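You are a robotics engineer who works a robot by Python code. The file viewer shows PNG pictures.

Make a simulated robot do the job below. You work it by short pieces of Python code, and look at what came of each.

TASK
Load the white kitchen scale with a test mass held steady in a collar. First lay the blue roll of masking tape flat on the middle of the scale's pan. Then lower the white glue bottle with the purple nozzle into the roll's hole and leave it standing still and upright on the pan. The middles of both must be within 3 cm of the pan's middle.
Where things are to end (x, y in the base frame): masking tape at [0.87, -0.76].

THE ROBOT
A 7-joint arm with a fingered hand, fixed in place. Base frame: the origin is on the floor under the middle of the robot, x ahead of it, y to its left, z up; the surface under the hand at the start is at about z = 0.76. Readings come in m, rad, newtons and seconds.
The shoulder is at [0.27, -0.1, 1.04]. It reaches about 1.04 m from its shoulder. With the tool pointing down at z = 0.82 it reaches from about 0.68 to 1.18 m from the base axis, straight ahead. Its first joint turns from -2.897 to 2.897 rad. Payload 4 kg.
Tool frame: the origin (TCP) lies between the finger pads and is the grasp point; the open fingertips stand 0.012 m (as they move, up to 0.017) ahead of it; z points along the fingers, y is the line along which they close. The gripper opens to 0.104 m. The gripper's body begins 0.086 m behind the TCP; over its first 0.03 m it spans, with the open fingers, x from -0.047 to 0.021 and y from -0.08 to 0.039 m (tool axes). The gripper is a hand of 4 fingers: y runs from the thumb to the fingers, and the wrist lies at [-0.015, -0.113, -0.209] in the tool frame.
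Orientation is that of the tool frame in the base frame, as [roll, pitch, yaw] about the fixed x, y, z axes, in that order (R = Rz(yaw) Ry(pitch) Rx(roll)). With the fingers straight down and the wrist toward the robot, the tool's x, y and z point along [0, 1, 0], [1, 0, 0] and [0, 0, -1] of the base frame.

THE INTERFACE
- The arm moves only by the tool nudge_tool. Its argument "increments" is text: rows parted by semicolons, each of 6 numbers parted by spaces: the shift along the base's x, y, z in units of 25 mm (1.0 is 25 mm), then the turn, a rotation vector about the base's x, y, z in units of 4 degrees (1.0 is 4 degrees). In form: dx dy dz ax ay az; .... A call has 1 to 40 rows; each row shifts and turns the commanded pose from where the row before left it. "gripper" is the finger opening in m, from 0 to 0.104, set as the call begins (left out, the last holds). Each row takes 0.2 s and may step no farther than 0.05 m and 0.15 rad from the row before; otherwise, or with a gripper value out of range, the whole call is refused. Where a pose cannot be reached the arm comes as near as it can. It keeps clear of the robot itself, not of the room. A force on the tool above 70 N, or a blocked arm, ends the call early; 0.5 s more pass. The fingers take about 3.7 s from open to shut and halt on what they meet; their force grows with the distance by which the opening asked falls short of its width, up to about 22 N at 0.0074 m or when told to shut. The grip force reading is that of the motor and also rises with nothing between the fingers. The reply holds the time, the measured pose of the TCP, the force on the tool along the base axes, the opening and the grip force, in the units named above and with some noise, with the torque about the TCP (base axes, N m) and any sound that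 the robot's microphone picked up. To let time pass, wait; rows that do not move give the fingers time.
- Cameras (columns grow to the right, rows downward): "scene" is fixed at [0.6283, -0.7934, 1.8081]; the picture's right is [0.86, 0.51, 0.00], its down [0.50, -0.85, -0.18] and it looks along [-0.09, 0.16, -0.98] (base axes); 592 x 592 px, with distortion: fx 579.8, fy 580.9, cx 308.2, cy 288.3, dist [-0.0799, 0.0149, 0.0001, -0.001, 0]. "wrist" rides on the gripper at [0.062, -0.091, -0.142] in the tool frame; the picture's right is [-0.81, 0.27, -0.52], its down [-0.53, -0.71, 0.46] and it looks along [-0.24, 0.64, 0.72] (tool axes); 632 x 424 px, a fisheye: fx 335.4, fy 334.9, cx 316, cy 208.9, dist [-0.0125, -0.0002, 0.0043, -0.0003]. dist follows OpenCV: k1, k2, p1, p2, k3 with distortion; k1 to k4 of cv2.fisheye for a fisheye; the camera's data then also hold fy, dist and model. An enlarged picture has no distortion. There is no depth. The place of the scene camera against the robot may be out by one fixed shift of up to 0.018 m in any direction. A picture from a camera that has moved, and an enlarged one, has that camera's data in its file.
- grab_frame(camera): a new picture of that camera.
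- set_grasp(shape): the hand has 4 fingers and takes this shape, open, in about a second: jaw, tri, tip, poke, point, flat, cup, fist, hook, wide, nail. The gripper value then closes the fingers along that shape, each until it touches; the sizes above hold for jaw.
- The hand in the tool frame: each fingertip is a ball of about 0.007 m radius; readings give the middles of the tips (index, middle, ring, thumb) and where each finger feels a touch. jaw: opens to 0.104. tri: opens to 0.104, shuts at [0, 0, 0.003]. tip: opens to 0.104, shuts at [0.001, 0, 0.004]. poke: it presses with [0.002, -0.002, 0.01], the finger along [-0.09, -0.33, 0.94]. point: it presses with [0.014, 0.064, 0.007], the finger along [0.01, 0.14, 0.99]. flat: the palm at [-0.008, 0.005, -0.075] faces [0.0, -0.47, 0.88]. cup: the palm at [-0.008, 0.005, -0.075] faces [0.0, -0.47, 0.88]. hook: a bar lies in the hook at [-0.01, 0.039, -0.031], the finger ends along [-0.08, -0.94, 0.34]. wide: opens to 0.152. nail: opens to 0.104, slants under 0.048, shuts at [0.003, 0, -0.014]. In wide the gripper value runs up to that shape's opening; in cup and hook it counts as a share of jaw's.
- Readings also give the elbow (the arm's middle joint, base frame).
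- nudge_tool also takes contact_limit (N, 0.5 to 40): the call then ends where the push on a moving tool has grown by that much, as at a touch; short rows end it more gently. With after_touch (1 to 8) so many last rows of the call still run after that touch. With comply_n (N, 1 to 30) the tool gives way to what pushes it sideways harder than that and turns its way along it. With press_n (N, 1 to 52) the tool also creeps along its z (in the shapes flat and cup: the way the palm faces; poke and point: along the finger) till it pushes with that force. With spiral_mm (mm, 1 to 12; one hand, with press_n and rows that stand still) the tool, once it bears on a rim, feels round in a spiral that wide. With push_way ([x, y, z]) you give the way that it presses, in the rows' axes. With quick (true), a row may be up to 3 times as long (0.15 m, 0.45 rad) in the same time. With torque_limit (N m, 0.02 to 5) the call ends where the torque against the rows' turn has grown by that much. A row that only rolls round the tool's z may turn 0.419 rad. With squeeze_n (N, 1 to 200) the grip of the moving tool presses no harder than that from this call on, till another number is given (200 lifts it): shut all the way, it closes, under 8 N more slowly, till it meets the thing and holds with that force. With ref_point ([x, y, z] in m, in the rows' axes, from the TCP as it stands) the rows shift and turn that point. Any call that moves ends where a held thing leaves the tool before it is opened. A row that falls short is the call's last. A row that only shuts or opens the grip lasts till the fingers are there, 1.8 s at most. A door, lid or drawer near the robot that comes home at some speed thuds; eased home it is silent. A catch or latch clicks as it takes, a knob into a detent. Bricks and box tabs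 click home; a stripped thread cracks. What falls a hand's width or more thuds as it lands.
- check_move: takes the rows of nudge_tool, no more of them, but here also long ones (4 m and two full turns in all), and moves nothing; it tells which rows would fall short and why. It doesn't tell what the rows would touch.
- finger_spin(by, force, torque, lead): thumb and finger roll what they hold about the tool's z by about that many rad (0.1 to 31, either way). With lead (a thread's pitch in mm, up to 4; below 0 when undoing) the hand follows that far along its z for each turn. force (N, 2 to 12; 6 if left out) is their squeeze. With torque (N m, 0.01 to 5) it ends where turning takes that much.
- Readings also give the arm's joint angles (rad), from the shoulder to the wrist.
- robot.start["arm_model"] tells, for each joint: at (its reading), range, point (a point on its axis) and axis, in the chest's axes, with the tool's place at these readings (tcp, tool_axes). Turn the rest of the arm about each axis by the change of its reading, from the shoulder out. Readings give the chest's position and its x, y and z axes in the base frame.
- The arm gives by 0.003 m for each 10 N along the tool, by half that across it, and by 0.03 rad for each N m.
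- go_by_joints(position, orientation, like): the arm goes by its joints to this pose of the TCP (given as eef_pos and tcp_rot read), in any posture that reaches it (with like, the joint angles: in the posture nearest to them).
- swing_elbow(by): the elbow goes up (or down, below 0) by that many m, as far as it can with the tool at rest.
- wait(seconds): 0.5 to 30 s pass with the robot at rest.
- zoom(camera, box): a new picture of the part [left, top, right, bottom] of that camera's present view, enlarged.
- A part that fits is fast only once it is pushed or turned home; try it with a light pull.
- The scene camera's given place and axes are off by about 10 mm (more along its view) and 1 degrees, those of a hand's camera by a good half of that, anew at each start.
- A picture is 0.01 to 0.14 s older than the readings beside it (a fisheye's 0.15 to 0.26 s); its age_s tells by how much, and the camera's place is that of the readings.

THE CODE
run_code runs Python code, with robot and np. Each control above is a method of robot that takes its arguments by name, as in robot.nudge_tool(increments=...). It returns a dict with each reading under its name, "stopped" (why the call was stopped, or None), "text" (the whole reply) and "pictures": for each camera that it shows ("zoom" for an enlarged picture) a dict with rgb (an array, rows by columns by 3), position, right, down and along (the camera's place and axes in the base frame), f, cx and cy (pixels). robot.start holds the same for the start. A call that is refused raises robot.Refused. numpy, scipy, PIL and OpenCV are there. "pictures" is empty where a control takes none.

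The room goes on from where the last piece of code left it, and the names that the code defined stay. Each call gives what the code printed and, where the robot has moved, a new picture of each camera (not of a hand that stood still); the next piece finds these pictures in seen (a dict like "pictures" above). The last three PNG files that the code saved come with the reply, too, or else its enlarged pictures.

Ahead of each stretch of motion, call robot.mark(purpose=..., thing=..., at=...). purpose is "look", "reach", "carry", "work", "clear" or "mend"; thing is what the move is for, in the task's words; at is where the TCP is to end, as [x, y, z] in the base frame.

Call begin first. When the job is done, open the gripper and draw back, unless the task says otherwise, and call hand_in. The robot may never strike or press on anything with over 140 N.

Request:
begin()

```text
The code runs in /workdir/runs/start0.
time: 0.0
eef_pos: [0.18, -0.5433, 1.0836]
tcp_rot: [-3.14, -0.001, 1.57]
force: [0.0, 0.4, 0.0]
ft_torque: [-0.01, -0.01, -0.01]
finger_gap: 0.1041
grasp_force: 0.0
shape: jaw
fingertips: [[0.0057, 0.0579, 0.0031], [-0.0107, 0.0595, 0.0037], [-0.0284, 0.0594, -0.0001], [0.0, -0.058, 0.0019]]
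joint angles: [2.002, 0.267, 0.01, 1.799, 0.588, 1.405, -2.19]
elbow: [0.2093, -0.2392, 1.4399]
chest position: [0.2706, -0.0025, 1.0393]
chest axes: [[1.0, -0.0002, -0.0011], [0.0002, 1.0, 0.0018], [0.0011, -0.0018, 1.0]]
at 0 s; pictures: scene, wrist
```

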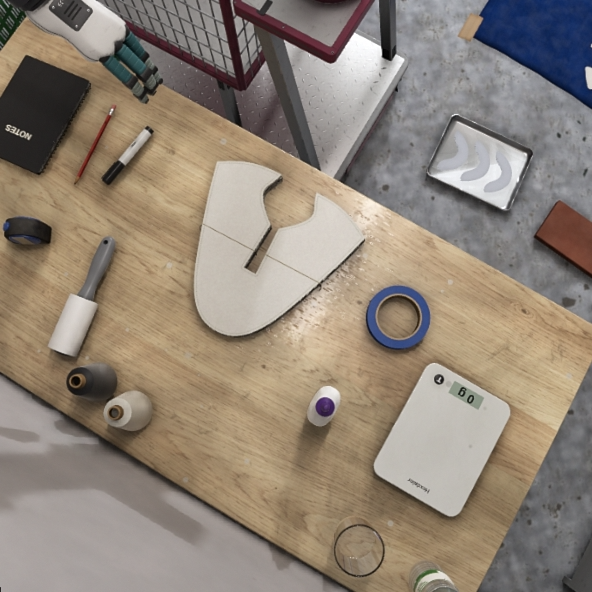

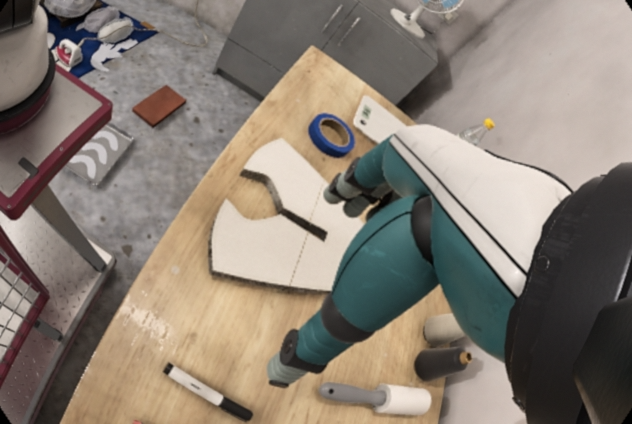

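```python
import json
from PIL import Image
s=robot.start
for k,v in s.items():
    if k not in('pictures',): print(k, v)
for c,p in s['pictures'].items():
    print(c,{k:v for k,v in p.items() if k!='rgb'})
z1=robot.zoom(camera='scene',box=[280,260,540,520])
z2=robot.zoom(camera='scene',box=[274,360,374,460])
z3=robot.zoom(camera='scene',box=[348,268,448,368])
for z in (z1,z2,z3):
    print({k:(v if k!='rgb' else v.shape) for k,v in z['pictures']['zoom'].items()})
```

```text
stopped None
text time: 0.0
eef_pos: [0.18, -0.5433, 1.0836]
tcp_rot: [-3.14, -0.001, 1.57]
force: [0.0, 0.4, 0.0]
ft_torque: [-0.01, -0.01, -0.01]
finger_gap: 0.1041
grasp_force: 0.0
shape: jaw
fingertips: [[0.0057, 0.0579, 0.0031], [-0.0107, 0.0595, 0.0037], [-0.0284, 0.0594, -0.0001], [0.0, -0.058, 0.0019]]
joint angles: [2.002, 0.267, 0.01, 1.799, 0.588, 1.405, -2.19]
elbow: [0.2093, -0.2392, 1.4399]
chest position: [0.2706, -0.0025, 1.0393]
chest axes: [[1.0, -0.0002, -0.0011], [0.0002, 1.0, 0.0018], [0.0011, -0.0018, 1.0]]
time 0.0
eef_pos [0.18, -0.5433, 1.0836]
tcp_rot [-3.14, -0.001, 1.57]
force [0.0, 0.4, 0.0]
ft_torque [-0.01, -0.01, -0.01]
finger_gap 0.1041
grasp_force 0.0
shape jaw
fingertips [[0.0057, 0.0579, 0.0031], [-0.0107, 0.0595, 0.0037], [-0.0284, 0.0594, -0.0001], [0.0, -0.058, 0.0019]]
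joint angles [2.002, 0.267, 0.01, 1.799, 0.588, 1.405, -2.19]
elbow [0.2093, -0.2392, 1.4399]
chest position [0.2706, -0.0025, 1.0393]
chest axes [[1.0, -0.0002, -0.0011], [0.0002, 1.0, 0.0018], [0.0011, -0.0018, 1.0]]
arm_model {'at': [2.00119, 0.26704, 0.0096, 1.79874, 0.58853, 1.40551, -2.19021], 'range': [[-2.86234, 2.86234], [-1.46608, 2.05949], [-2.56563, 2.56563], [0.03491, 2.56563], [-2.86234, 2.86234], [-2.00713, 2.00713], [-3.00197, 3.00197]], 'point': [[-0.001, -0.0984, -0.1428], [-0.0011, -0.0982, 0.0012], [-0.0153, -0.1284, 0.1239], [-0.064, -0.2344, 0.3997], [-0.115, -0.3484, 0.378], [-0.2065, -0.5541, 0.2568], [-0.1643, -0.5543, 0.2009]], 'axis': [[0.0011, -0.0018, -1.0], [0.9088, -0.4172, 0.0017], [-0.1111, -0.2381, 0.9649], [0.9127, -0.4087, 0.0043], [-0.358, -0.8045, -0.474], [0.6497, -0.5792, 0.4924], [0.6026, -0.0025, -0.798]], 'slides': [False, False, False, False, False, False, False], 'tcp': [-0.0928, -0.5398, 0.0476], 'tool_axes': [[0.0003, 1.0, -0.0029], [1.0, -0.0003, 0.001], [0.001, -0.0029, -1.0]]}
scene {'position': array([ 0.6283, -0.7934,  1.8081]), 'right': array([0.8609, 0.5087, 0.    ]), 'down': array([ 0.5   , -0.8462, -0.1843]), 'along': array([-0.0937,  0.1587, -0.9829]), 'f': 579.8, 'cx': 308.2, 'cy': 288.3, 'fy': 580.9, 'dist': array([-0.0799,  0.0149,  0.0001, -0.001 ,  0.    ]), 'model': 'radial', 'age_s': 0.09}
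wrist {'position': array([ 0.0902, -0.4813,  1.2262]), 'right': array([ 0.2749, -0.8106,  0.5171]), 'down': array([-0.715 , -0.5319, -0.4538]), 'along': array([ 0.6429, -0.2449, -0.7258]), 'f': 335.4, 'cx': 316.0, 'cy': 208.9, 'fy': 334.9, 'dist': array([-0.0125, -0.0002,  0.0043, -0.0003]), 'model': 'fisheye', 'age_s': 0.204}
{'position': array([ 0.6283, -0.7934,  1.8081]), 'right': array([0.8609, 0.5087, 0.    ]), 'down': array([ 0.5   , -0.8462, -0.1843]), 'along': array([-0.0937,  0.1587, -0.9829]), 'f': 1287.8, 'cx': 63.0, 'cy': 64.0, 'age_s': 0.09, 'rgb': (592, 592, 3)}
{'position': array([ 0.6283, -0.7934,  1.8081]), 'right': array([0.8609, 0.5087, 0.    ]), 'down': array([ 0.5   , -0.8462, -0.1843]), 'along': array([-0.0937,  0.1587, -0.9829]), 'f': 3392.5, 'cx': 202.3, 'cy': -419.1, 'age_s': 0.09, 'rgb': (592, 592, 3)}
{'position': array([ 0.6283, -0.7934,  1.8081]), 'right': array([0.8609, 0.5087, 0.    ]), 'down': array([ 0.5   , -0.8462, -0.1843]), 'along': array([-0.0937,  0.1587, -0.9829]), 'f': 3401.3, 'cx': -233.9, 'cy': 120.9, 'age_s': 0.09, 'rgb': (592, 592, 3)}
at 0 s; pictures: 002_zoom.png, 003_zoom.png, 004_zoom.png
```

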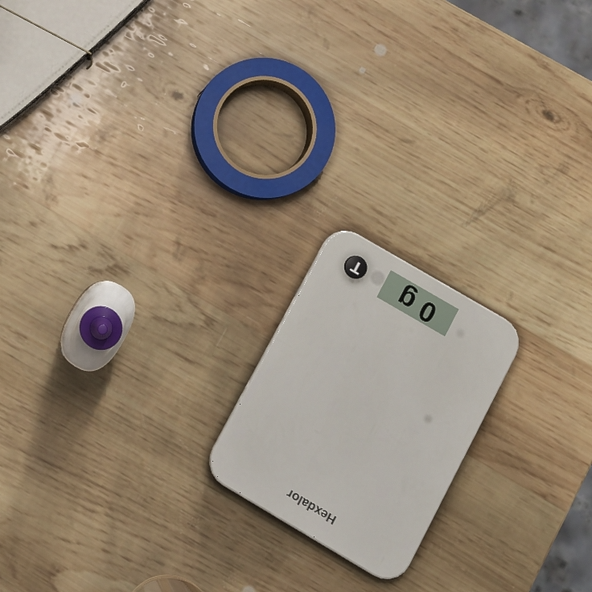

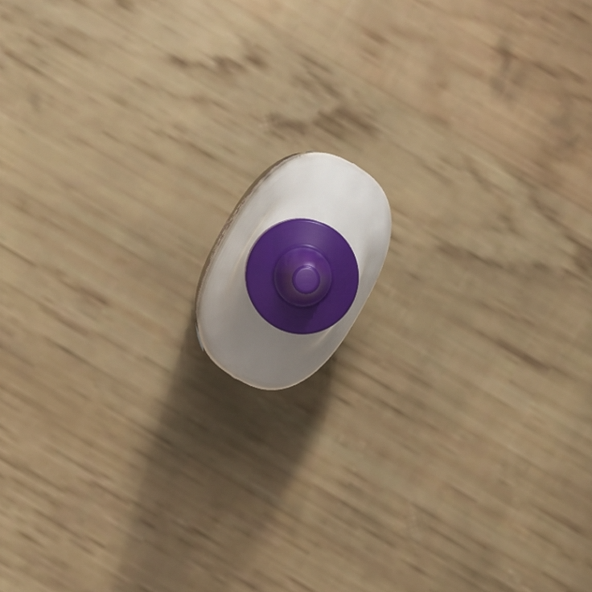

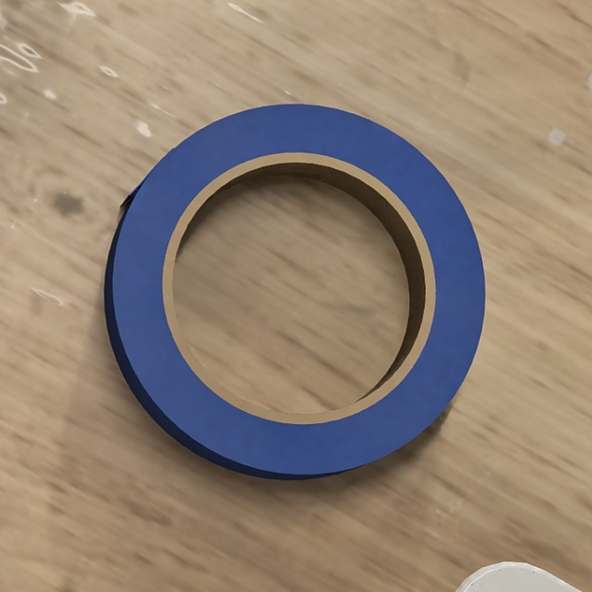

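```python
import cv2
from scipy.spatial.transform import Rotation as Rot
def ray(p,u,v):
    if 'dist' in p and p.get('model')=='fisheye':
        K=np.array([[p['f'],0,p['cx']],[0,p['fy'],p['cy']],[0,0,1]])
        x,y=cv2.fisheye.undistortPoints(np.array([[[u,v]]],float),K,np.array(p['dist'],float))[0,0]
    elif 'dist' in p:
        K=np.array([[p['f'],0,p['cx']],[0,p['fy'],p['cy']],[0,0,1]])
        x,y=cv2.undistortPoints(np.array([[[u,v]]],float),K,np.array(p['dist'],float))[0,0]
    else:
        x,y=(u-p['cx'])/p['f'],(v-p['cy'])/p['f']
    d=x*np.array(p['right'])+y*np.array(p['down'])+np.array(p['along'])
    return np.array(p['position']),d/np.linalg.norm(d)
def atz(p,u,v,z):
    o,d=ray(p,u,v); return o+d*(z-o[2])/d[2]
def proj(p,P):
    q=np.array(P)-np.array(p['position']); c=np.array([q@p['right'],q@p['down'],q@p['along']])
    if 'dist' in p:
        K=np.array([[p['f'],0,p['cx']],[0,p['fy'],p['cy']],[0,0,1]])
        if p.get('model')=='fisheye':
            return cv2.fisheye.projectPoints(c.reshape(1,1,3),np.zeros(3),np.zeros(3),K,np.array(p['dist'],float))[0].ravel()
        return cv2.projectPoints(c.reshape(1,1,3),np.zeros(3),np.zeros(3),K,np.array(p['dist'],float))[0].ravel()
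    return np.array([p['cx']+p['f']*c[0]/c[2],p['cy']+p['f']*c[1]/c[2]])
def tri(rays):
    A=np.zeros((3,3));b=np.zeros(3)
    for o,d in rays:
        M=np.eye(3)-np.outer(d,d);A+=M;b+=M@o
    P=np.linalg.solve(A,b)
    return P,[np.linalg.norm(np.cross(P-o,d)) for o,d in rays]
np.set_printoptions(precision=4,suppress=True)
Z1,Z2,Z3=[z['pictures']['zoom'] for z in (z1,z2,z3)]
for z in (0.76,0.785):
    print('z',z)
    print('tape', atz(Z3,299,289,z), [atz(Z3,*q,z) for q in [(113,289),(485,289),(173,289),(425,289)]])
    print('scale',[atz(Z1,*q,z) for q in [(335,222),(528,327),(400,588),(202,472)]])
for z in (0.76,0.86,0.92):
    print('bottle',z,atz(Z2,306,279,z),atz(Z2,294,271,z),atz(Z2,340,157,z),atz(Z2,250,385,z),atz(Z2,222,240,z),atz(Z2,365,300,z))
w1=robot.zoom(camera='wrist',box=[290,80,430,200])
w2=robot.zoom(camera='scene',box=[280,432,480,592])
```

```text
z 0.76
tape [ 0.6979 -0.5857  0.76  ] [array([ 0.6482, -0.6151,  0.76  ]), array([ 0.7477, -0.5563,  0.76  ]), array([ 0.6642, -0.6056,  0.76  ]), array([ 0.7316, -0.5658,  0.76  ])]
scale [array([ 0.7841, -0.6242,  0.76  ]), array([ 0.9562, -0.6193,  0.76  ]), array([ 0.9602, -0.8454,  0.76  ]), array([ 0.787 , -0.8482,  0.76  ])]
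z 0.785
tape [ 0.6963 -0.5907  0.785 ] [array([ 0.6477, -0.6193,  0.785 ]), array([ 0.7448, -0.562 ,  0.785 ]), array([ 0.6634, -0.6101,  0.785 ]), array([ 0.7291, -0.5712,  0.785 ])]
scale [array([ 0.7804, -0.6282,  0.785 ]), array([ 0.9484, -0.6234,  0.785 ]), array([ 0.9523, -0.8442,  0.785 ]), array([ 0.7832, -0.8469,  0.785 ])]
bottle 0.76 [ 0.6648 -0.7933  0.76  ] [ 0.6604 -0.7931  0.76  ] [ 0.6553 -0.7566  0.76  ] [ 0.666  -0.8288  0.76  ] [ 0.637  -0.7962  0.76  ] [ 0.6832 -0.7896  0.76  ]
bottle 0.86 [ 0.6613 -0.7933  0.86  ] [ 0.6574 -0.7931  0.86  ] [ 0.6527 -0.7601  0.86  ] [ 0.6624 -0.8255  0.86  ] [ 0.6362 -0.796   0.86  ] [ 0.678  -0.7899  0.86  ]
bottle 0.92 [ 0.6592 -0.7933  0.92  ] [ 0.6555 -0.7931  0.92  ] [ 0.6512 -0.7622  0.92  ] [ 0.6602 -0.8234  0.92  ] [ 0.6357 -0.7958  0.92  ] [ 0.6749 -0.7902  0.92  ]
at 0 s; pictures: 005_zoom.png, 006_zoom.png
```

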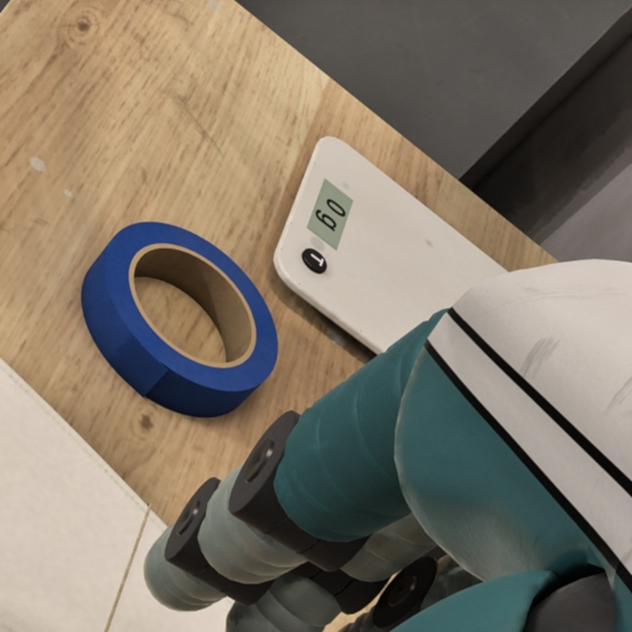

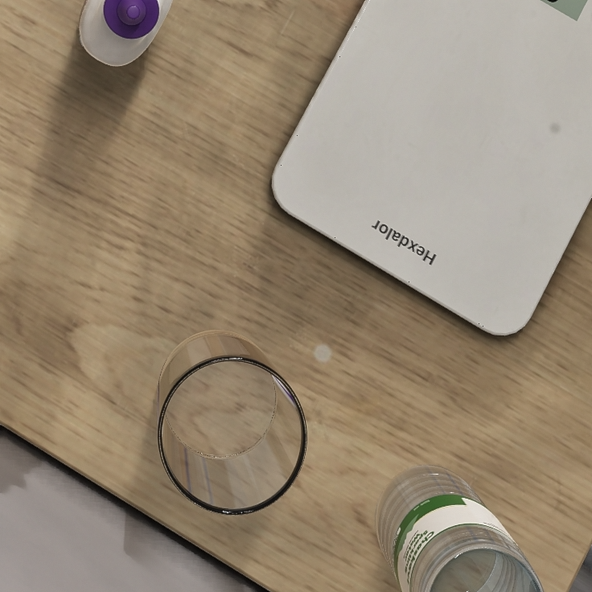

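```python
W1=w1['pictures']['zoom']
print({k:v for k,v in W1.items() if k!='rgb'})
print('T',tri([ray(W1,314,261),ray(Z1,355,267)]))
print('tape',tri([ray(W1,192,305),ray(Z3,299,289)]))
print('spot',tri([ray(W1,38,164),ray(Z1,380,50)]))
print('knot',tri([ray(W1,83,25),ray(Z1,549,116)]))
def Ryaw(yaw): return Rot.from_euler('xyz',[np.pi,0,yaw])
def rows_from(poses,p0,R0):
    out=[];p=np.array(p0,float);R=R0
    for q,S in poses:
        d=(np.array(q)-p)/0.025; a=(S*R.inv()).as_rotvec()/np.radians(4)
        out.append(' '.join('%.4f'%x for x in list(d)+list(a)));p=np.array(q,float);R=S
    return '; '.join(out)
cur_p=np.array(s['eef_pos']);cur_R=Rot.from_euler('xyz',s['tcp_rot'])
for yaw in (0.5,0.7,0.9,1.1):
    r=robot.check_move(increments=rows_from([([0.45,-0.57,1.0],Ryaw(yaw)),([0.696,-0.591,0.88],Ryaw(yaw)),([0.696,-0.591,0.775],Ryaw(yaw)),([0.72,-0.61,0.85],Ryaw(yaw)),([0.87,-0.76,0.85],Ryaw(yaw)),([0.87,-0.76,0.795],Ryaw(yaw))],cur_p,cur_R))
    print(yaw,r['text'])
```

```text
{'position': array([ 0.0902, -0.4813,  1.2262]), 'right': array([ 0.2749, -0.8106,  0.5171]), 'down': array([-0.715 , -0.5319, -0.4538]), 'along': array([ 0.6429, -0.2449, -0.7258]), 'f': 1384.1, 'cx': 113.0, 'cy': 628.1, 'age_s': 0.204}
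T (array([ 0.8071, -0.6576,  0.7927]), [np.float64(0.005672147957263906), np.float64(0.005672147957263767)])
tape (array([ 0.6936, -0.5981,  0.797 ]), [np.float64(0.005303172390583967), np.float64(0.0053031723905841)])
spot (array([ 0.7452, -0.4919,  0.7753]), [np.float64(0.006993453840848247), np.float64(0.0069934538408482055)])
knot (array([ 0.8884, -0.4709,  0.7757]), [np.float64(0.007249249107146131), np.float64(0.007249249107145934)])
0.5 every row is in reach
fingertips at the last pose, as now bent (base frame): [[0.902, -0.807, 0.794], [0.887, -0.816, 0.793], [0.872, -0.824, 0.797], [0.84, -0.707, 0.795]]
0.7 every row is in reach
fingertips at the last pose, as now bent (base frame): [[0.91, -0.8, 0.794], [0.898, -0.811, 0.793], [0.885, -0.822, 0.797], [0.83, -0.714, 0.795]]
0.9 every row is in reach
fingertips at the last pose, as now bent (base frame): [[0.918, -0.791, 0.794], [0.908, -0.805, 0.793], [0.897, -0.818, 0.797], [0.822, -0.723, 0.795]]
1.1 every row is in reach
fingertips at the last pose, as now bent (base frame): [[0.923, -0.78, 0.794], [0.916, -0.796, 0.793], [0.908, -0.811, 0.797], [0.816, -0.732, 0.795]]
at 0 s; pictures: scene, wrist
```

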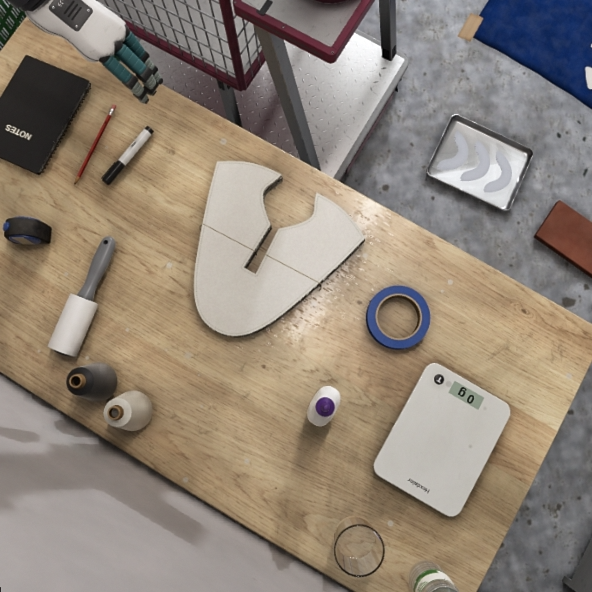

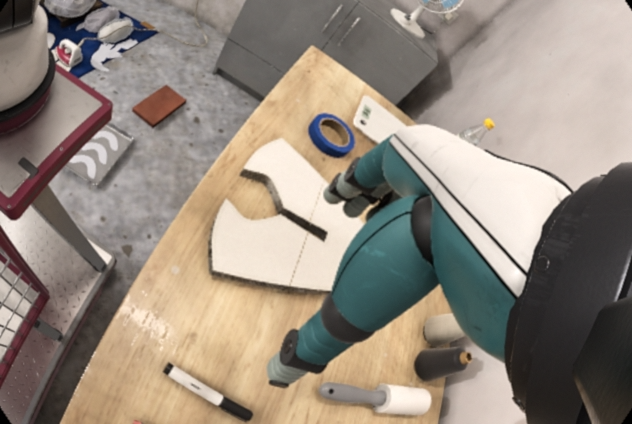

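```python
from scipy.spatial.transform import Slerp
from scipy.interpolate import CubicSpline, PchipInterpolator
def path(way,step=0.03,astep=0.10,nmin=2):
    """smooth path through waypoints [(p,R),...] from the commanded pose, eased at both ends"""
    P=np.array([cur_p]+[w[0] for w in way],float);Rs=Rot.concatenate([cur_R]+[w[1] for w in way])
    seg=[max(np.linalg.norm(P[i+1]-P[i])/step,(Rs[i+1]*Rs[i].inv()).magnitude()/astep,1e-3) for i in range(len(P)-1)]
    t=np.r_[0,np.cumsum(seg)]
    f=PchipInterpolator(t,P);sl=Slerp(t,Rs)
    n=max(nmin,int(np.ceil(t[-1]*1.25)))
    u=np.arange(1,n+1)/n; e=0.5*u+0.5*(3*u**2-2*u**3)
    return [(f(x*t[-1]),sl(min(x*t[-1],t[-1]))) for x in e]
log=[]
def show(r):
    for k in ('stopped','time','eef_pos','tcp_rot','force','ft_torque','finger_gap','grasp_force','fingertips'): print(k,r.get(k))
def move(way,step=0.03,astep=0.10,nmin=2,hold=0,**kw):
    global cur_p,cur_R
    ps=path(way,step,astep,nmin); ps+= [ps[-1]]*hold
    r=robot.nudge_tool(increments=rows_from(ps,cur_p,cur_R),**kw)
    if r['stopped']:
        cur_p=np.array(r['eef_pos']);cur_R=Rot.from_euler('xyz',r['tcp_rot'])
    else: cur_p,cur_R=np.array(ps[-1][0]),ps[-1][1]
    log.append(r);print(r['text']);return r
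robot.mark(purpose='reach',thing='blue roll of masking tape',at=[0.696,-0.591,0.778])
r=robot.set_grasp(shape='wide');print(r['text'])
r=move([([0.46,-0.57,0.99],Ryaw(0.7))])
```

```text
time: 0.9
eef_pos: [0.1799, -0.5435, 1.084]
tcp_rot: [-3.14, -0.003, 1.57]
force: [0.2, 0.1, 0.2]
ft_torque: [0.02, 0.01, -0.01]
finger_gap: 0.1485
grasp_force: 0.0
shape: wide
fingertips: [[0.0061, 0.0811, -0.0132], [-0.0106, 0.0799, -0.0112], [-0.0286, 0.0786, -0.0125], [0.0001, -0.0822, -0.0135]]
joint angles: [2.0, 0.267, 0.009, 1.798, 0.588, 1.407, -2.189]
elbow: [0.2093, -0.2392, 1.4399]
chest position: [0.2706, -0.0024, 1.0393]
chest axes: [[1.0, 0.0, -0.0011], [0.0, 1.0, 0.0018], [0.0011, -0.0018, 1.0]]
time: 4.6
eef_pos: [0.4595, -0.5708, 0.9923]
tcp_rot: [3.141, -0.003, 0.704]
force: [-0.8, -0.8, 0.2]
ft_torque: [0.02, 0.01, 0.03]
finger_gap: 0.1519
grasp_force: 0.1
shape: wide
fingertips: [[0.0056, 0.083, -0.0147], [-0.011, 0.0835, -0.0148], [-0.0287, 0.0837, -0.0161], [0.0002, -0.0841, -0.0148]]
joint angles: [1.457, 0.19, 0.157, 2.197, 0.977, 0.283, -1.33]
elbow: [0.2903, -0.2148, 1.4515]
joints allow a turn about the tool's z of: [0.175, -3.491]
chest position: [0.2709, -0.0023, 1.0393]
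chest axes: [[1.0, 0.0, -0.0013], [0.0, 1.0, 0.0016], [0.0013, -0.0016, 1.0]]
at 5 s; pictures: scene, wrist
```

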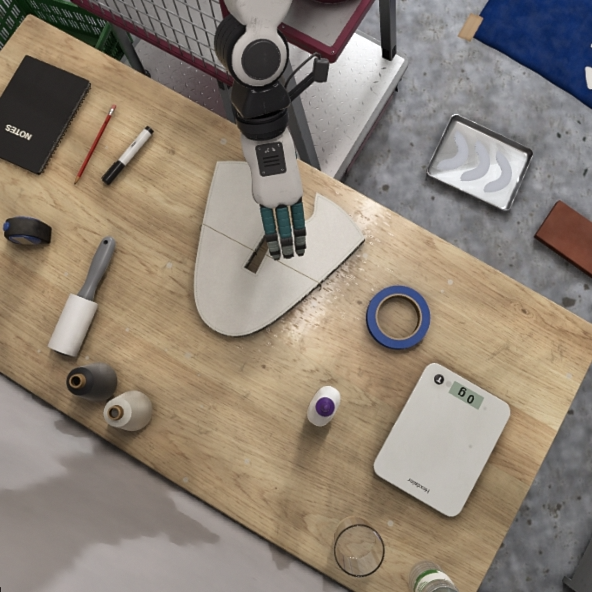

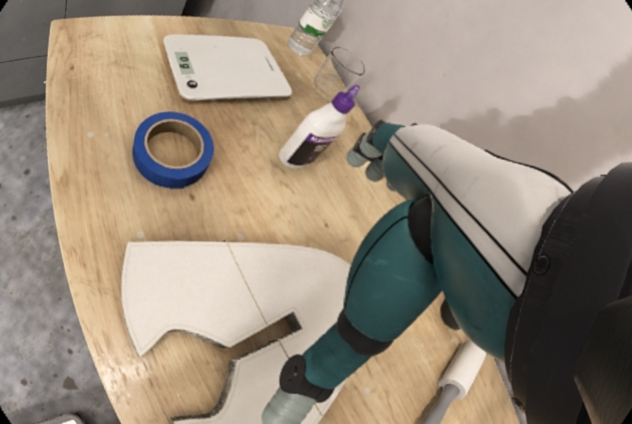

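```python
SW2=seen['wrist'];SS2=seen['scene'];r2=r
Wb=robot.zoom(camera='wrist',box=[265,70,375,180])['pictures']['zoom']
Wt=robot.zoom(camera='wrist',box=[75,70,225,220])['pictures']['zoom']
Ws=robot.zoom(camera='wrist',box=[150,0,310,130])['pictures']['zoom']
for p in (Wb,Wt,Ws): print({k:(v if k!='rgb' else v.shape) for k,v in p.items()})
```

```text
{'position': array([ 0.4498, -0.4616,  1.1337]), 'right': array([-0.441 , -0.7343,  0.516 ]), 'down': array([-0.8675,  0.2013, -0.4551]), 'along': array([ 0.2303, -0.6482, -0.7258]), 'f': 1757.2, 'cx': 292.7, 'cy': 784.2, 'age_s': 0.194, 'rgb': (632, 632, 3)}
{'position': array([ 0.4498, -0.4616,  1.1337]), 'right': array([-0.441 , -0.7343,  0.516 ]), 'down': array([-0.8675,  0.2013, -0.4551]), 'along': array([ 0.2303, -0.6482, -0.7258]), 'f': 929.4, 'cx': 890.6, 'cy': 553.9, 'age_s': 0.194, 'rgb': (632, 632, 3)}
{'position': array([ 0.4498, -0.4616,  1.1337]), 'right': array([-0.441 , -0.7343,  0.516 ]), 'down': array([-0.8675,  0.2013, -0.4551]), 'along': array([ 0.2303, -0.6482, -0.7258]), 'f': 1012.6, 'cx': 650.4, 'cy': 847.4, 'age_s': 0.194, 'rgb': (632, 632, 3)}
at 5 s; pictures: 015_zoom.png, 016_zoom.png, 017_zoom.png
```

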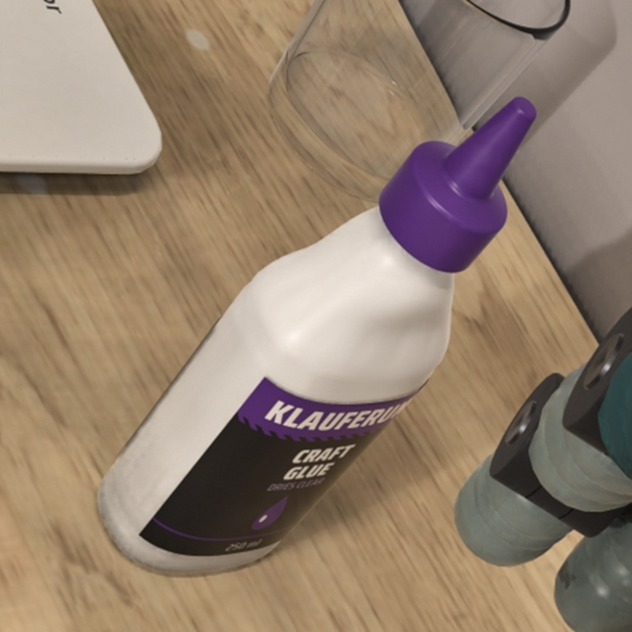

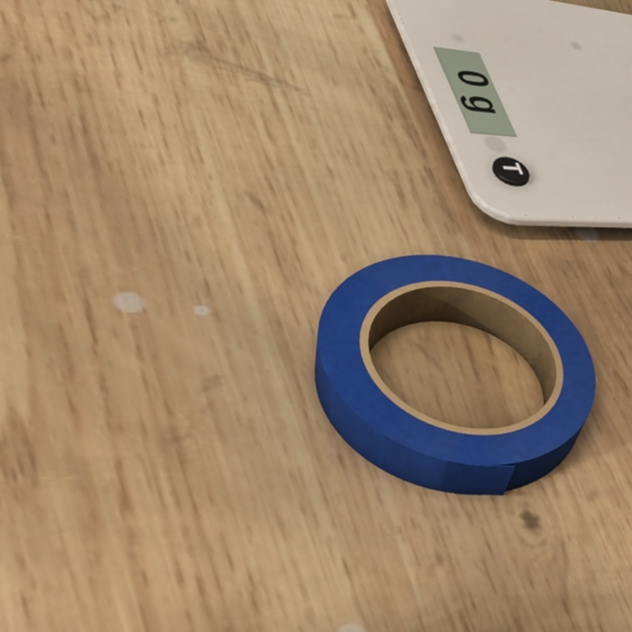

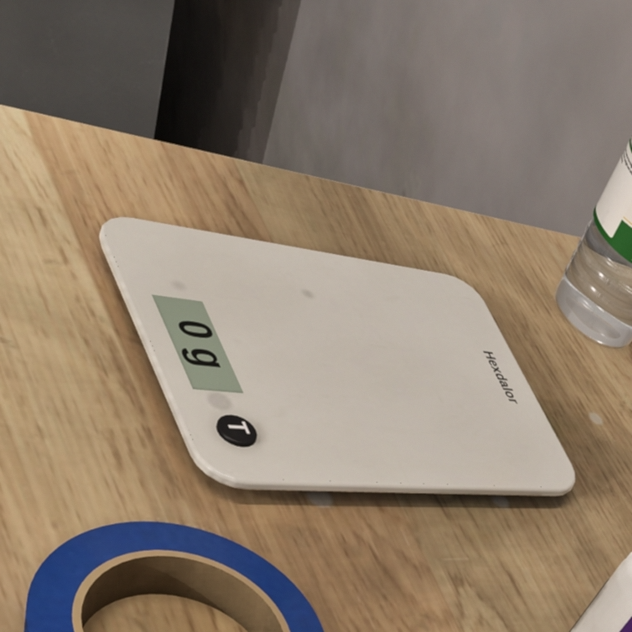

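```python
obs={
'T':[(W1,314,261),(Z1,355,267),(Wt,511,170),(Ws,237,429)],
'spot':[(W1,38,164),(Z1,380,50),(Wt,129,302)],
'spot2':[(W1,68,193),(Z1,362,71),(Wt,201,311)],
'knot2':[(W1,146,423),(Z3,68,204),(Wt,530,519)],
'pdot':[(W1,429,243),(Z1,428,419),(Ws,308,294)],
'd1':[(W1,325,179),(Z1,459,309),(Ws,152,295)],
'd2':[(W1,353,196),(Z1,445,336),(Ws,202,302)],
'd3':[(W1,337,250),(Z1,377,297),(Ws,243,393)],
'd4':[(W1,306,228),(Z1,391,270),(Ws,193,389)],
'spot3':[(w2['pictures']['zoom'],322,353),(Wb,197,40),(Ws,596,419)],
'tip':[(Z2,306,279),(Wb,524,105)],
}
for k,o in obs.items():
    print(k,tri([ray(*x) for x in o])[0],np.array(tri([ray(*x) for x in o])[1]), 'wrist only',tri([ray(*o[0]),ray(*o[2])]) if o[0][0] is W1 else '')
Zf=robot.zoom(camera='scene',box=[236,180,336,280])['pictures']['zoom']
def tips_world(r):
    R=Rot.from_euler('xyz',r['tcp_rot']);return np.array(r['eef_pos'])+R.apply(np.array(r['fingertips']))
for P in tips_world(r2): print(P,proj(Zf,P),proj(Wb,P),proj(SW2,P))
Wf=robot.zoom(camera='wrist',box=[330,110,420,200])['pictures']['zoom']
for P in tips_world(r2): print(proj(Wf,P))
```

```text
T [ 0.8049 -0.6587  0.7911] [0.0041 0.0079 0.0026 0.0026] wrist only (array([ 0.8027, -0.6609,  0.7917]), [np.float64(0.0019197591265727454), np.float64(0.0019197591265725843)])
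spot [ 0.7432 -0.4937  0.775 ] [0.0048 0.0093 0.0048] wrist only (array([ 0.7374, -0.4975,  0.7773]), [np.float64(0.0007362625280010781), np.float64(0.0007362625280011143)])
spot2 [ 0.7389 -0.5155  0.7742] [0.0046 0.0087 0.0045] wrist only (array([ 0.7328, -0.5188,  0.777 ]), [np.float64(0.000967897492925037), np.float64(0.0009678974929249452)])
knot2 [ 0.6209 -0.6069  0.7752] [0.0048 0.0055 0.0009] wrist only (array([ 0.6245, -0.6116,  0.7686]), [np.float64(0.0009724342069105178), np.float64(0.0009724342069105825)])
pdot [ 0.9076 -0.7313  0.7899] [0.0049 0.0077 0.0049] wrist only (array([ 0.9005, -0.7323,  0.7924]), [np.float64(0.0029279174268588897), np.float64(0.0029279174268588594)])
d1 [ 0.8897 -0.6472  0.7902] [0.0054 0.009  0.0053] wrist only (array([ 0.8796, -0.6485,  0.7943]), [np.float64(0.002697247288922214), np.float64(0.0026972472889221313)])
d2 [ 0.8897 -0.6696  0.7915] [0.0042 0.0076 0.0062] wrist only (array([ 0.8711, -0.6669,  0.8014]), [np.float64(0.002828295052021356), np.float64(0.002828295052021327)])
d3 [ 0.831  -0.6701  0.7907] [0.0049 0.0076 0.0045] wrist only (array([ 0.8243, -0.6714,  0.7933]), [np.float64(0.002630773298534899), np.float64(0.002630773298535081)])
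d4 [ 0.8306 -0.6467  0.7904] [0.0048 0.008  0.0045] wrist only (array([ 0.8238, -0.6485,  0.7929]), [np.float64(0.002136526075008121), np.float64(0.0021365260750084033)])
spot3 [ 0.8547 -0.9098  0.7702] [0.0053 0.0024 0.0029] wrist only 
tip [ 0.657  -0.7942  0.9384] [0.0017 0.0017] wrist only 
[ 0.5175 -0.6305  1.0071] [375.2284 450.6113] [526.1244 500.3087] [359.8976 155.5912]
[ 0.5051 -0.6416  1.0071] [307.5697 463.9223] [629.8123 572.842 ] [379.2389 169.3104]
[ 0.4918 -0.6532  1.0084] [234.7977 475.6597] [742.2349 644.0927] [399.7623 182.8326]
[ 0.4052 -0.5066  1.0071] [ 242.3525 -187.2614] [  92.2672 2168.5153] [283.8599 430.5486]
[198.7489 336.6501]
[327.3673 426.6233]
[466.8208 515.0054]
[-339.4247 2405.9591]
at 5 s; pictures: 018_zoom.png, 019_zoom.png
```

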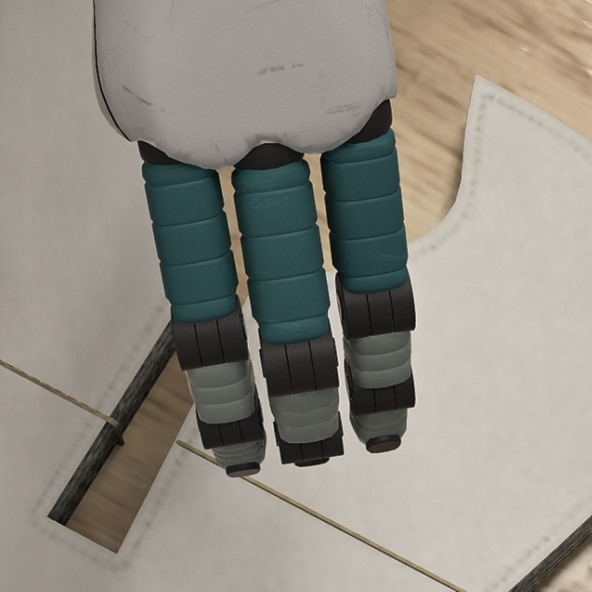

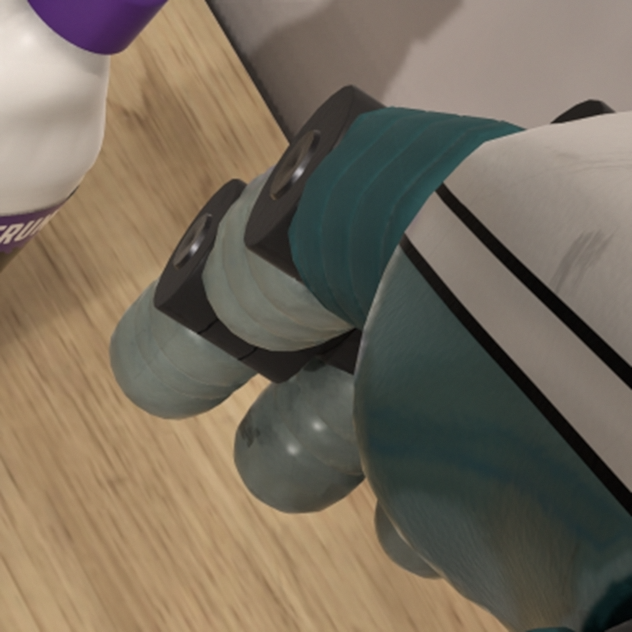

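```python
from scipy.optimize import least_squares
def is_scene(p): return abs(p['position'][2]-1.8081)<1e-3
def corr(p,x):
    c=x[:6] if is_scene(p) else x[6:12]
    M=np.array([p['right'],p['down'],p['along']]).T
    M2=M@Rot.from_rotvec(c[3:]).as_matrix()
    q=dict(p);q['position']=np.array(p['position'])+M@c[:3];q['right'],q['down'],q['along']=M2.T
    return q
tw=tips_world(r2)
known=[(Wf,172,357,tw[0],0.0012),(Wf,297,451,tw[1],0.0012),(Zf,378,421,tw[0],0.002),(Zf,238,445,tw[2],0.002)]
table=['spot','spot2','knot2','spot3'];pan=['pdot','d1','d2','d3','d4']
def ba(obs,known,zt=(0.76,0.004),zp=None):
    names=list(obs)
    x0=np.r_[np.zeros(12),0.76,0.78,np.concatenate([tri([ray(*o) for o in obs[n]])[0] for n in names])]
    def res(x):
        r=list(x[:3]/np.array([.011,.011,.015]))+list(x[3:6]/0.013)+list(x[6:9]/0.004)+list(x[9:12]/0.008)+[(x[12]-zt[0])/zt[1]]
        if zp: r.append((x[13]-zp[0])/zp[1])
        for i,n in enumerate(names):
            P=x[14+3*i:17+3*i]
            for p,u,v in obs[n]:
                o,d=ray(corr(p,x),u,v);e=np.cross(P-o,d)
                r+=list(e/(0.0007 if is_scene(p) else 0.0005+0.0015*np.linalg.norm(P-o)))
            if n in table: r.append((P[2]-x[12])/0.0005)
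            if n in pan: r.append((P[2]-x[13])/0.0005)
        for p,u,v,P,sg in known:
            o,d=ray(corr(p,x),u,v);r+=list(np.cross(P-o,d)/sg)
        return np.array(r)
    so=least_squares(res,x0,loss='soft_l1',f_scale=2);x=so.x
    sd=np.sqrt(np.diag(np.linalg.inv(so.jac.T@so.jac)))
    print('cost',so.cost,'scene',x[:6],'wrist',x[6:12],'table,pan',x[12:14],sd[12:14])
    for i,n in enumerate(names): print(n,x[14+3*i:17+3*i],sd[14+3*i:17+3*i])
    return x
obs['tape']=[(W1,193,304),(Z3,299,289),(Wt,463,354)]
X=ba(obs,known)
```

```text
cost 6.888276838007993 scene [-0.0031 -0.0009  0.0098 -0.0104  0.003   0.0055] wrist [ 0.0049 -0.0021 -0.0051 -0.0032 -0.0132 -0.0001] table,pan [0.7638 0.7823] [0.0032 0.0034]
T [ 0.8131 -0.6606  0.7836] [0.0037 0.0028 0.0033]
spot [ 0.7521 -0.493   0.7639] [0.0034 0.0031 0.0033]
spot2 [ 0.7474 -0.5156  0.7638] [0.0033 0.0029 0.0033]
knot2 [ 0.6274 -0.6093  0.7639] [0.0021 0.002  0.0032]
pdot [ 0.9154 -0.7339  0.7822] [0.0047 0.0034 0.0034]
d1 [ 0.898  -0.6486  0.7823] [0.0046 0.0032 0.0034]
d2 [ 0.8982 -0.672   0.7823] [0.0045 0.0032 0.0034]
d3 [ 0.8388 -0.6723  0.7823] [0.0039 0.0029 0.0034]
d4 [ 0.8385 -0.6486  0.7823] [0.0039 0.0029 0.0034]
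spot3 [ 0.8614 -0.9153  0.7638] [0.0041 0.0041 0.0033]
tip [ 0.6602 -0.7996  0.9368] [0.0021 0.0024 0.0021]
tape [ 0.6997 -0.6008  0.7881] [0.0027 0.0023 0.0032]
at 5 s; pictures: none, as the robot has not moved
```

```python
c=lambda p:corr(p,X)
cs=np.array([atz(c(Z1),*q,0.782) for q in [(335,222),(528,327),(400,588),(202,472)]]);print(cs,cs.mean(0))
a=[atz(c(Z3),*q,0.788) for q in [(113,289),(485,289),(173,289),(425,289)]];print('OD',np.linalg.norm(a[0]-a[1]),'ID',np.linalg.norm(a[2]-a[3]))
B=np.array([0.6602,-0.7996])
im=Wb['rgb'].copy()
for z in np.arange(0.76,0.945,0.01):
    u=proj(c(Wb),[*B,z]);cv2.circle(im,tuple(int(k) for k in u),2,(255,0,0),-1);cv2.putText(im,'%.2f'%z,(int(u[0])+5,int(u[1])+5),0,0.4,(0,200,0),1)
a=[atz(c(Z2),*q,0.905) for q in [(246,276),(359,276)]];rc=np.linalg.norm(a[0]-a[1])/2;print('cap r',rc,(a[0]+a[1])/2)
def circ(im,p,C,r,col=(255,255,0),r2_=None,ang=0):
    t=np.linspace(0,2*np.pi,80);r2_=r2_ or r
    R=np.array([[np.cos(ang),-np.sin(ang)],[np.sin(ang),np.cos(ang)]])
    pts=np.array([proj(p,np.array(C)+np.r_[R@[r*np.cos(k),r2_*np.sin(k)],0]) for k in t])
    cv2.polylines(im,[np.round(pts).astype(np.int32)],False,col,1)
circ(im,c(Wb),[*B,0.907],rc);circ(im,c(Wb),[*B,0.889],rc)
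Image.fromarray(im).save('b.png')
out=[(318,152),(350,162),(378,183),(392,220),(384,262),(362,308),(335,352),(305,381),(272,390),(235,378),(205,352),(197,315),(207,268),(230,220),(260,180),(290,157)]
o=np.array([atz(c(Z2),*q,0.855)[:2] for q in out]);print(cv2.fitEllipse((o*1000).astype(np.float32)),cv2.minAreaRect((o*1000).astype(np.float32)))
```

```text
[[ 0.7834 -0.6376  0.782 ]
 [ 0.9507 -0.6336  0.782 ]
 [ 0.9539 -0.8533  0.782 ]
 [ 0.7851 -0.855   0.782 ]] [ 0.8683 -0.7448  0.782 ]
OD 0.11133705374646945 ID 0.07542187462081877
cap r 0.014586087108415573 [ 0.6604 -0.7997  0.905 ]
((659.5408935546875, -799.8316650390625), (44.69293212890625, 68.94821166992188), 0.8272371292114258) ((659.3516235351562, -799.850341796875), (42.61789321899414, 65.78238677978516), 3.809206008911133)
at 5 s; pictures: b.png
```

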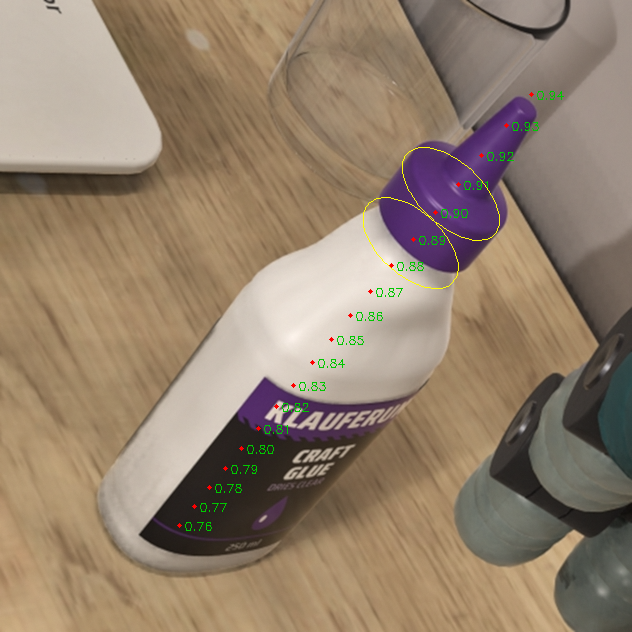

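```python
Rt=Ryaw(0.7)
tapeC=np.array([0.6997,-0.6008,0.776])
g=tapeC+Rt.apply([0.004,0,0]);print(g)
robot.mark(purpose='reach',thing='blue roll of masking tape',at=g.tolist())
r=move([([0.66,-0.594,0.885],Rt),([g[0],g[1],0.82],Rt)],gripper=0.14);r3=r
```

```text
[ 0.7028 -0.5982  0.776 ]
time: 7.6
eef_pos: [0.7008, -0.5966, 0.8202]
tcp_rot: [-3.14, -0.001, 0.702]
force: [-0.3, 0.0, -0.4]
ft_torque: [0.0, 0.01, 0.02]
finger_gap: 0.14
grasp_force: 0.1
shape: wide
fingertips: [[0.0055, 0.0773, -0.0096], [-0.0108, 0.0764, -0.008], [-0.0281, 0.0773, -0.012], [0.0009, -0.0778, -0.0092]]
joint angles: [1.063, 0.733, 0.239, 1.873, 0.859, -0.157, -0.96]
elbow: [0.4302, -0.3677, 1.3293]
joints allow a turn about the tool's z of: [5.934, -3.491]
chest position: [0.2713, -0.0019, 1.0391]
chest axes: [[1.0, 0.0, -0.0016], [0.0, 1.0, 0.0021], [0.0016, -0.0021, 1.0]]
at 8 s; pictures: scene, wrist
```

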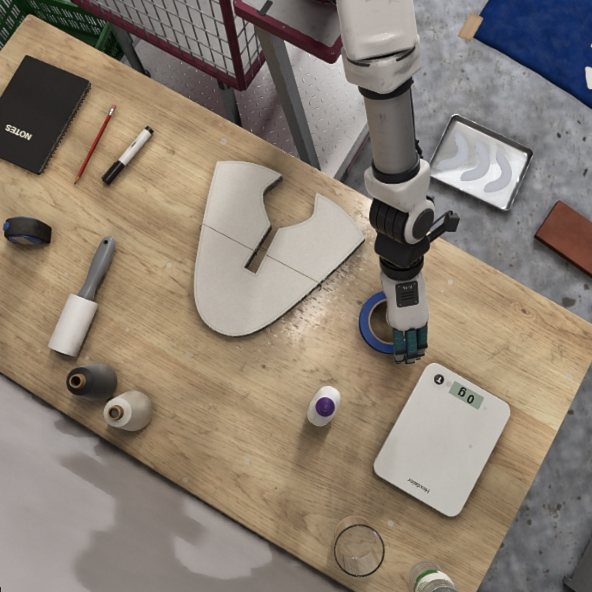

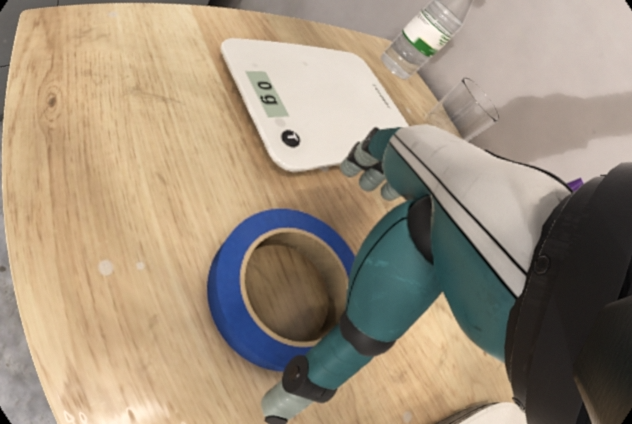

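```python
SW3=seen['wrist'];SS3=seen['scene']
Z3b=robot.zoom(camera='scene',box=[348,268,448,368])['pictures']['zoom']
Wt3=robot.zoom(camera='wrist',box=[190,190,390,390])['pictures']['zoom']
Ws3=robot.zoom(camera='wrist',box=[210,20,400,190])['pictures']['zoom']
for n,p in (('a',Z3b),('b',Wt3)):
    im=p['rgb'].copy();circ(im,c(p),[0.6997,-0.6008,0.788],0.0557);circ(im,c(p),[0.6997,-0.6008,0.788],0.0377);Image.fromarray(im).save(n+'.png')
Image.fromarray(Ws3['rgb']).save('c.png')
```

```text
at 8 s; pictures: a.png, b.png, c.png
```

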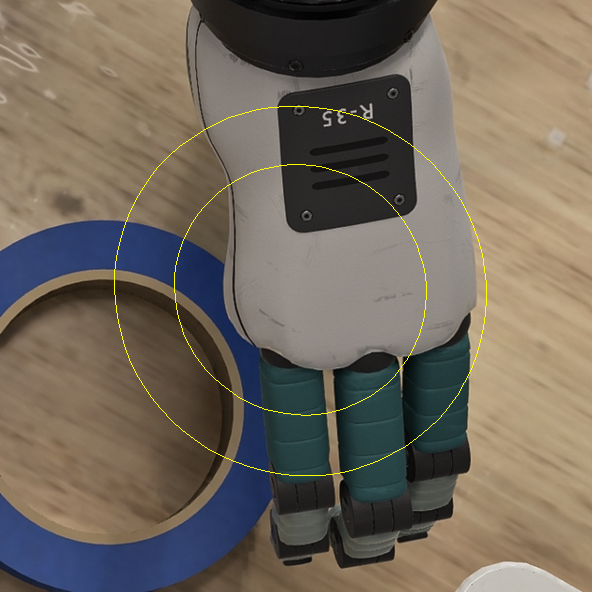

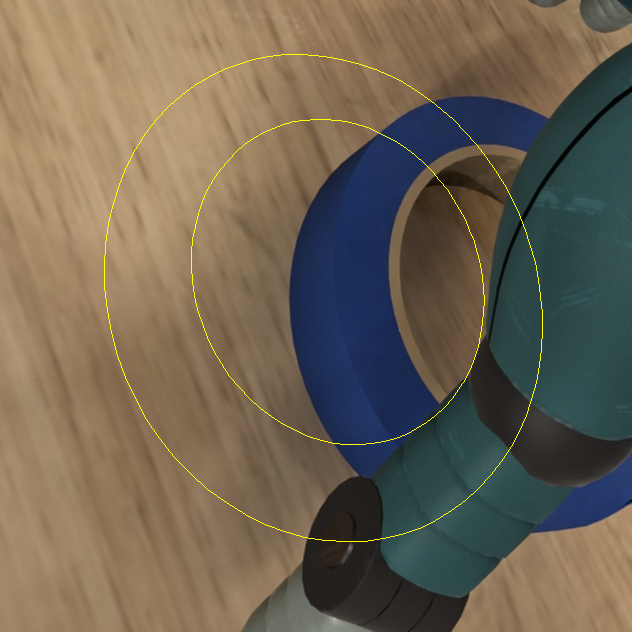

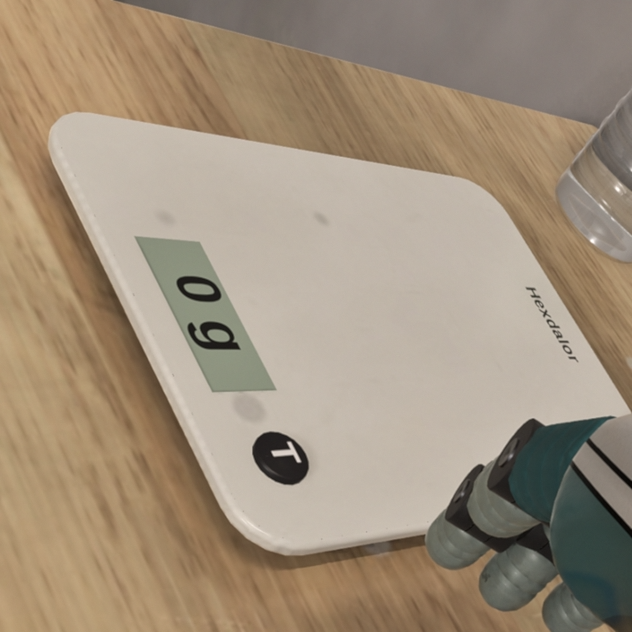

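```python
a=robot.grab_frame(camera='scene');print(a['text']);b=robot.grab_frame(camera='wrist')
Image.fromarray(a['pictures']['scene']['rgb']).save('a.png');Image.fromarray(b['pictures']['wrist']['rgb']).save('b.png')
Z4=robot.zoom(camera='scene',box=[316,286,416,386])['pictures']['zoom']
C=atz(c(Z3b),107,407,0.788);print(C)
im=Z4['rgb'].copy();circ(im,c(Z4),C,0.0557);circ(im,c(Z4),C,0.0377);Image.fromarray(im).save('c.png')
```

```text
taken
[ 0.6671 -0.6608  0.788 ]
at 8 s; pictures: a.png, b.png, c.png
```

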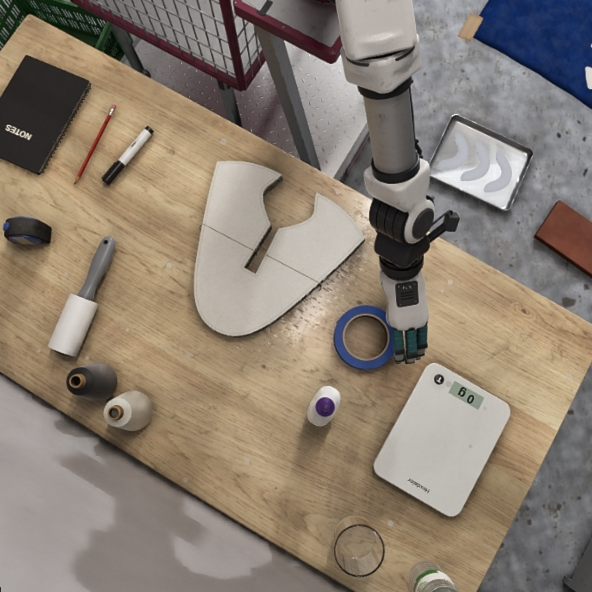

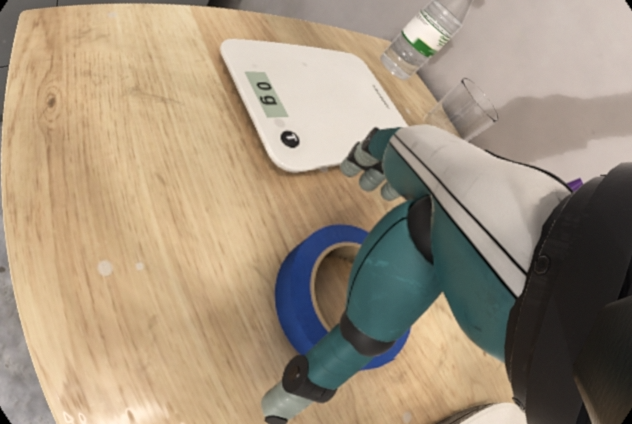

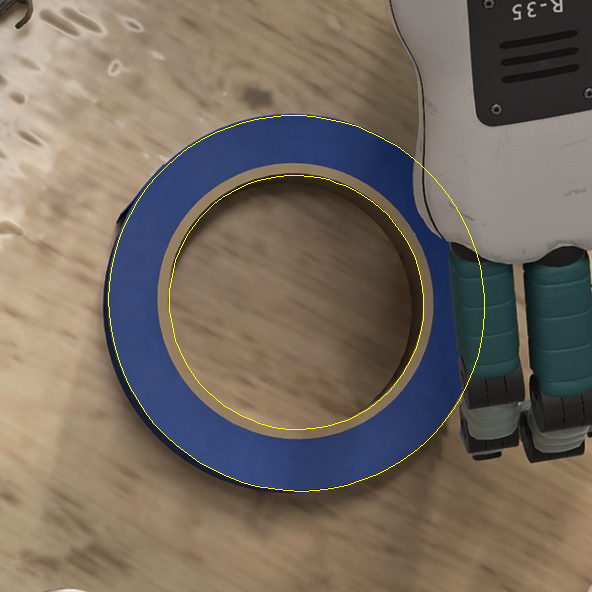

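```python
obs['T'].append((Ws3,281,456));obs['pdot'].append((Ws3,321,219))
obs['d1'].append((Ws3,135,236));obs['d2'].append((Ws3,200,241));obs['d3'].append((Ws3,276,390));obs['d4'].append((Ws3,212,392))
SW3=b['pictures']['wrist']
obs['spot'].append((SW3,105,268));obs['spot2'].append((SW3,139.5,266.5))
obs['knot']=[(W1,83,25),(Z1,549,116),(SW3,51,102)];table.append('knot')
X=ba(obs,known)
C=atz(c(Z4),296,301,X[14+3*list(obs).index('tape')+2]);print('tape',C)
cs=np.array([atz(c(Z1),*q,X[13]) for q in [(335,222),(528,327),(400,588),(202,472)]]);print(cs,cs.mean(0))
im=Wt3['rgb'].copy();circ(im,c(Wt3),C,0.0557);circ(im,c(Wt3),C,0.0377);circ(im,c(Wt3),[C[0],C[1],X[12]],0.0557,(255,0,0));Image.fromarray(im).save('a.png')
```

```text
cost 8.545017689246388 scene [-0.0042 -0.0028  0.009  -0.0134  0.0045  0.0084] wrist [ 0.0048 -0.0028 -0.0054 -0.0057 -0.0132  0.0004] table,pan [0.7614 0.7797] [0.0019 0.0018]
T [ 0.8151 -0.6618  0.781 ] [0.0013 0.0018 0.002 ]
spot [ 0.7542 -0.4938  0.7615] [0.0014 0.0016 0.002 ]
spot2 [ 0.7493 -0.5164  0.7614] [0.0014 0.0016 0.002 ]
knot2 [ 0.6286 -0.6101  0.7615] [0.0011 0.0014 0.0019]
pdot [ 0.9174 -0.7356  0.7796] [0.0016 0.0022 0.0019]
d1 [ 0.9    -0.6501  0.7798] [0.0017 0.002  0.0019]
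d2 [ 0.9002 -0.6737  0.7798] [0.0016 0.0021 0.0019]
d3 [ 0.8406 -0.6737  0.7797] [0.0014 0.0019 0.0019]
d4 [ 0.8404 -0.6499  0.7797] [0.0014 0.0019 0.0019]
spot3 [ 0.8627 -0.9177  0.7614] [0.0015 0.0027 0.002 ]
tip [ 0.6605 -0.8006  0.9361] [0.0013 0.0017 0.002 ]
tape [ 0.7011 -0.6017  0.786 ] [0.0012 0.0015 0.0022]
knot [ 0.8984 -0.4729  0.7614] [0.002  0.0019 0.002 ]
tape [ 0.6682 -0.6617  0.786 ]
[[ 0.785  -0.6387  0.7797]
 [ 0.953  -0.6352  0.7797]
 [ 0.9556 -0.8558  0.7797]
 [ 0.7861 -0.8569  0.7797]] [ 0.8699 -0.7466  0.7797]
at 8 s; pictures: a.png
```

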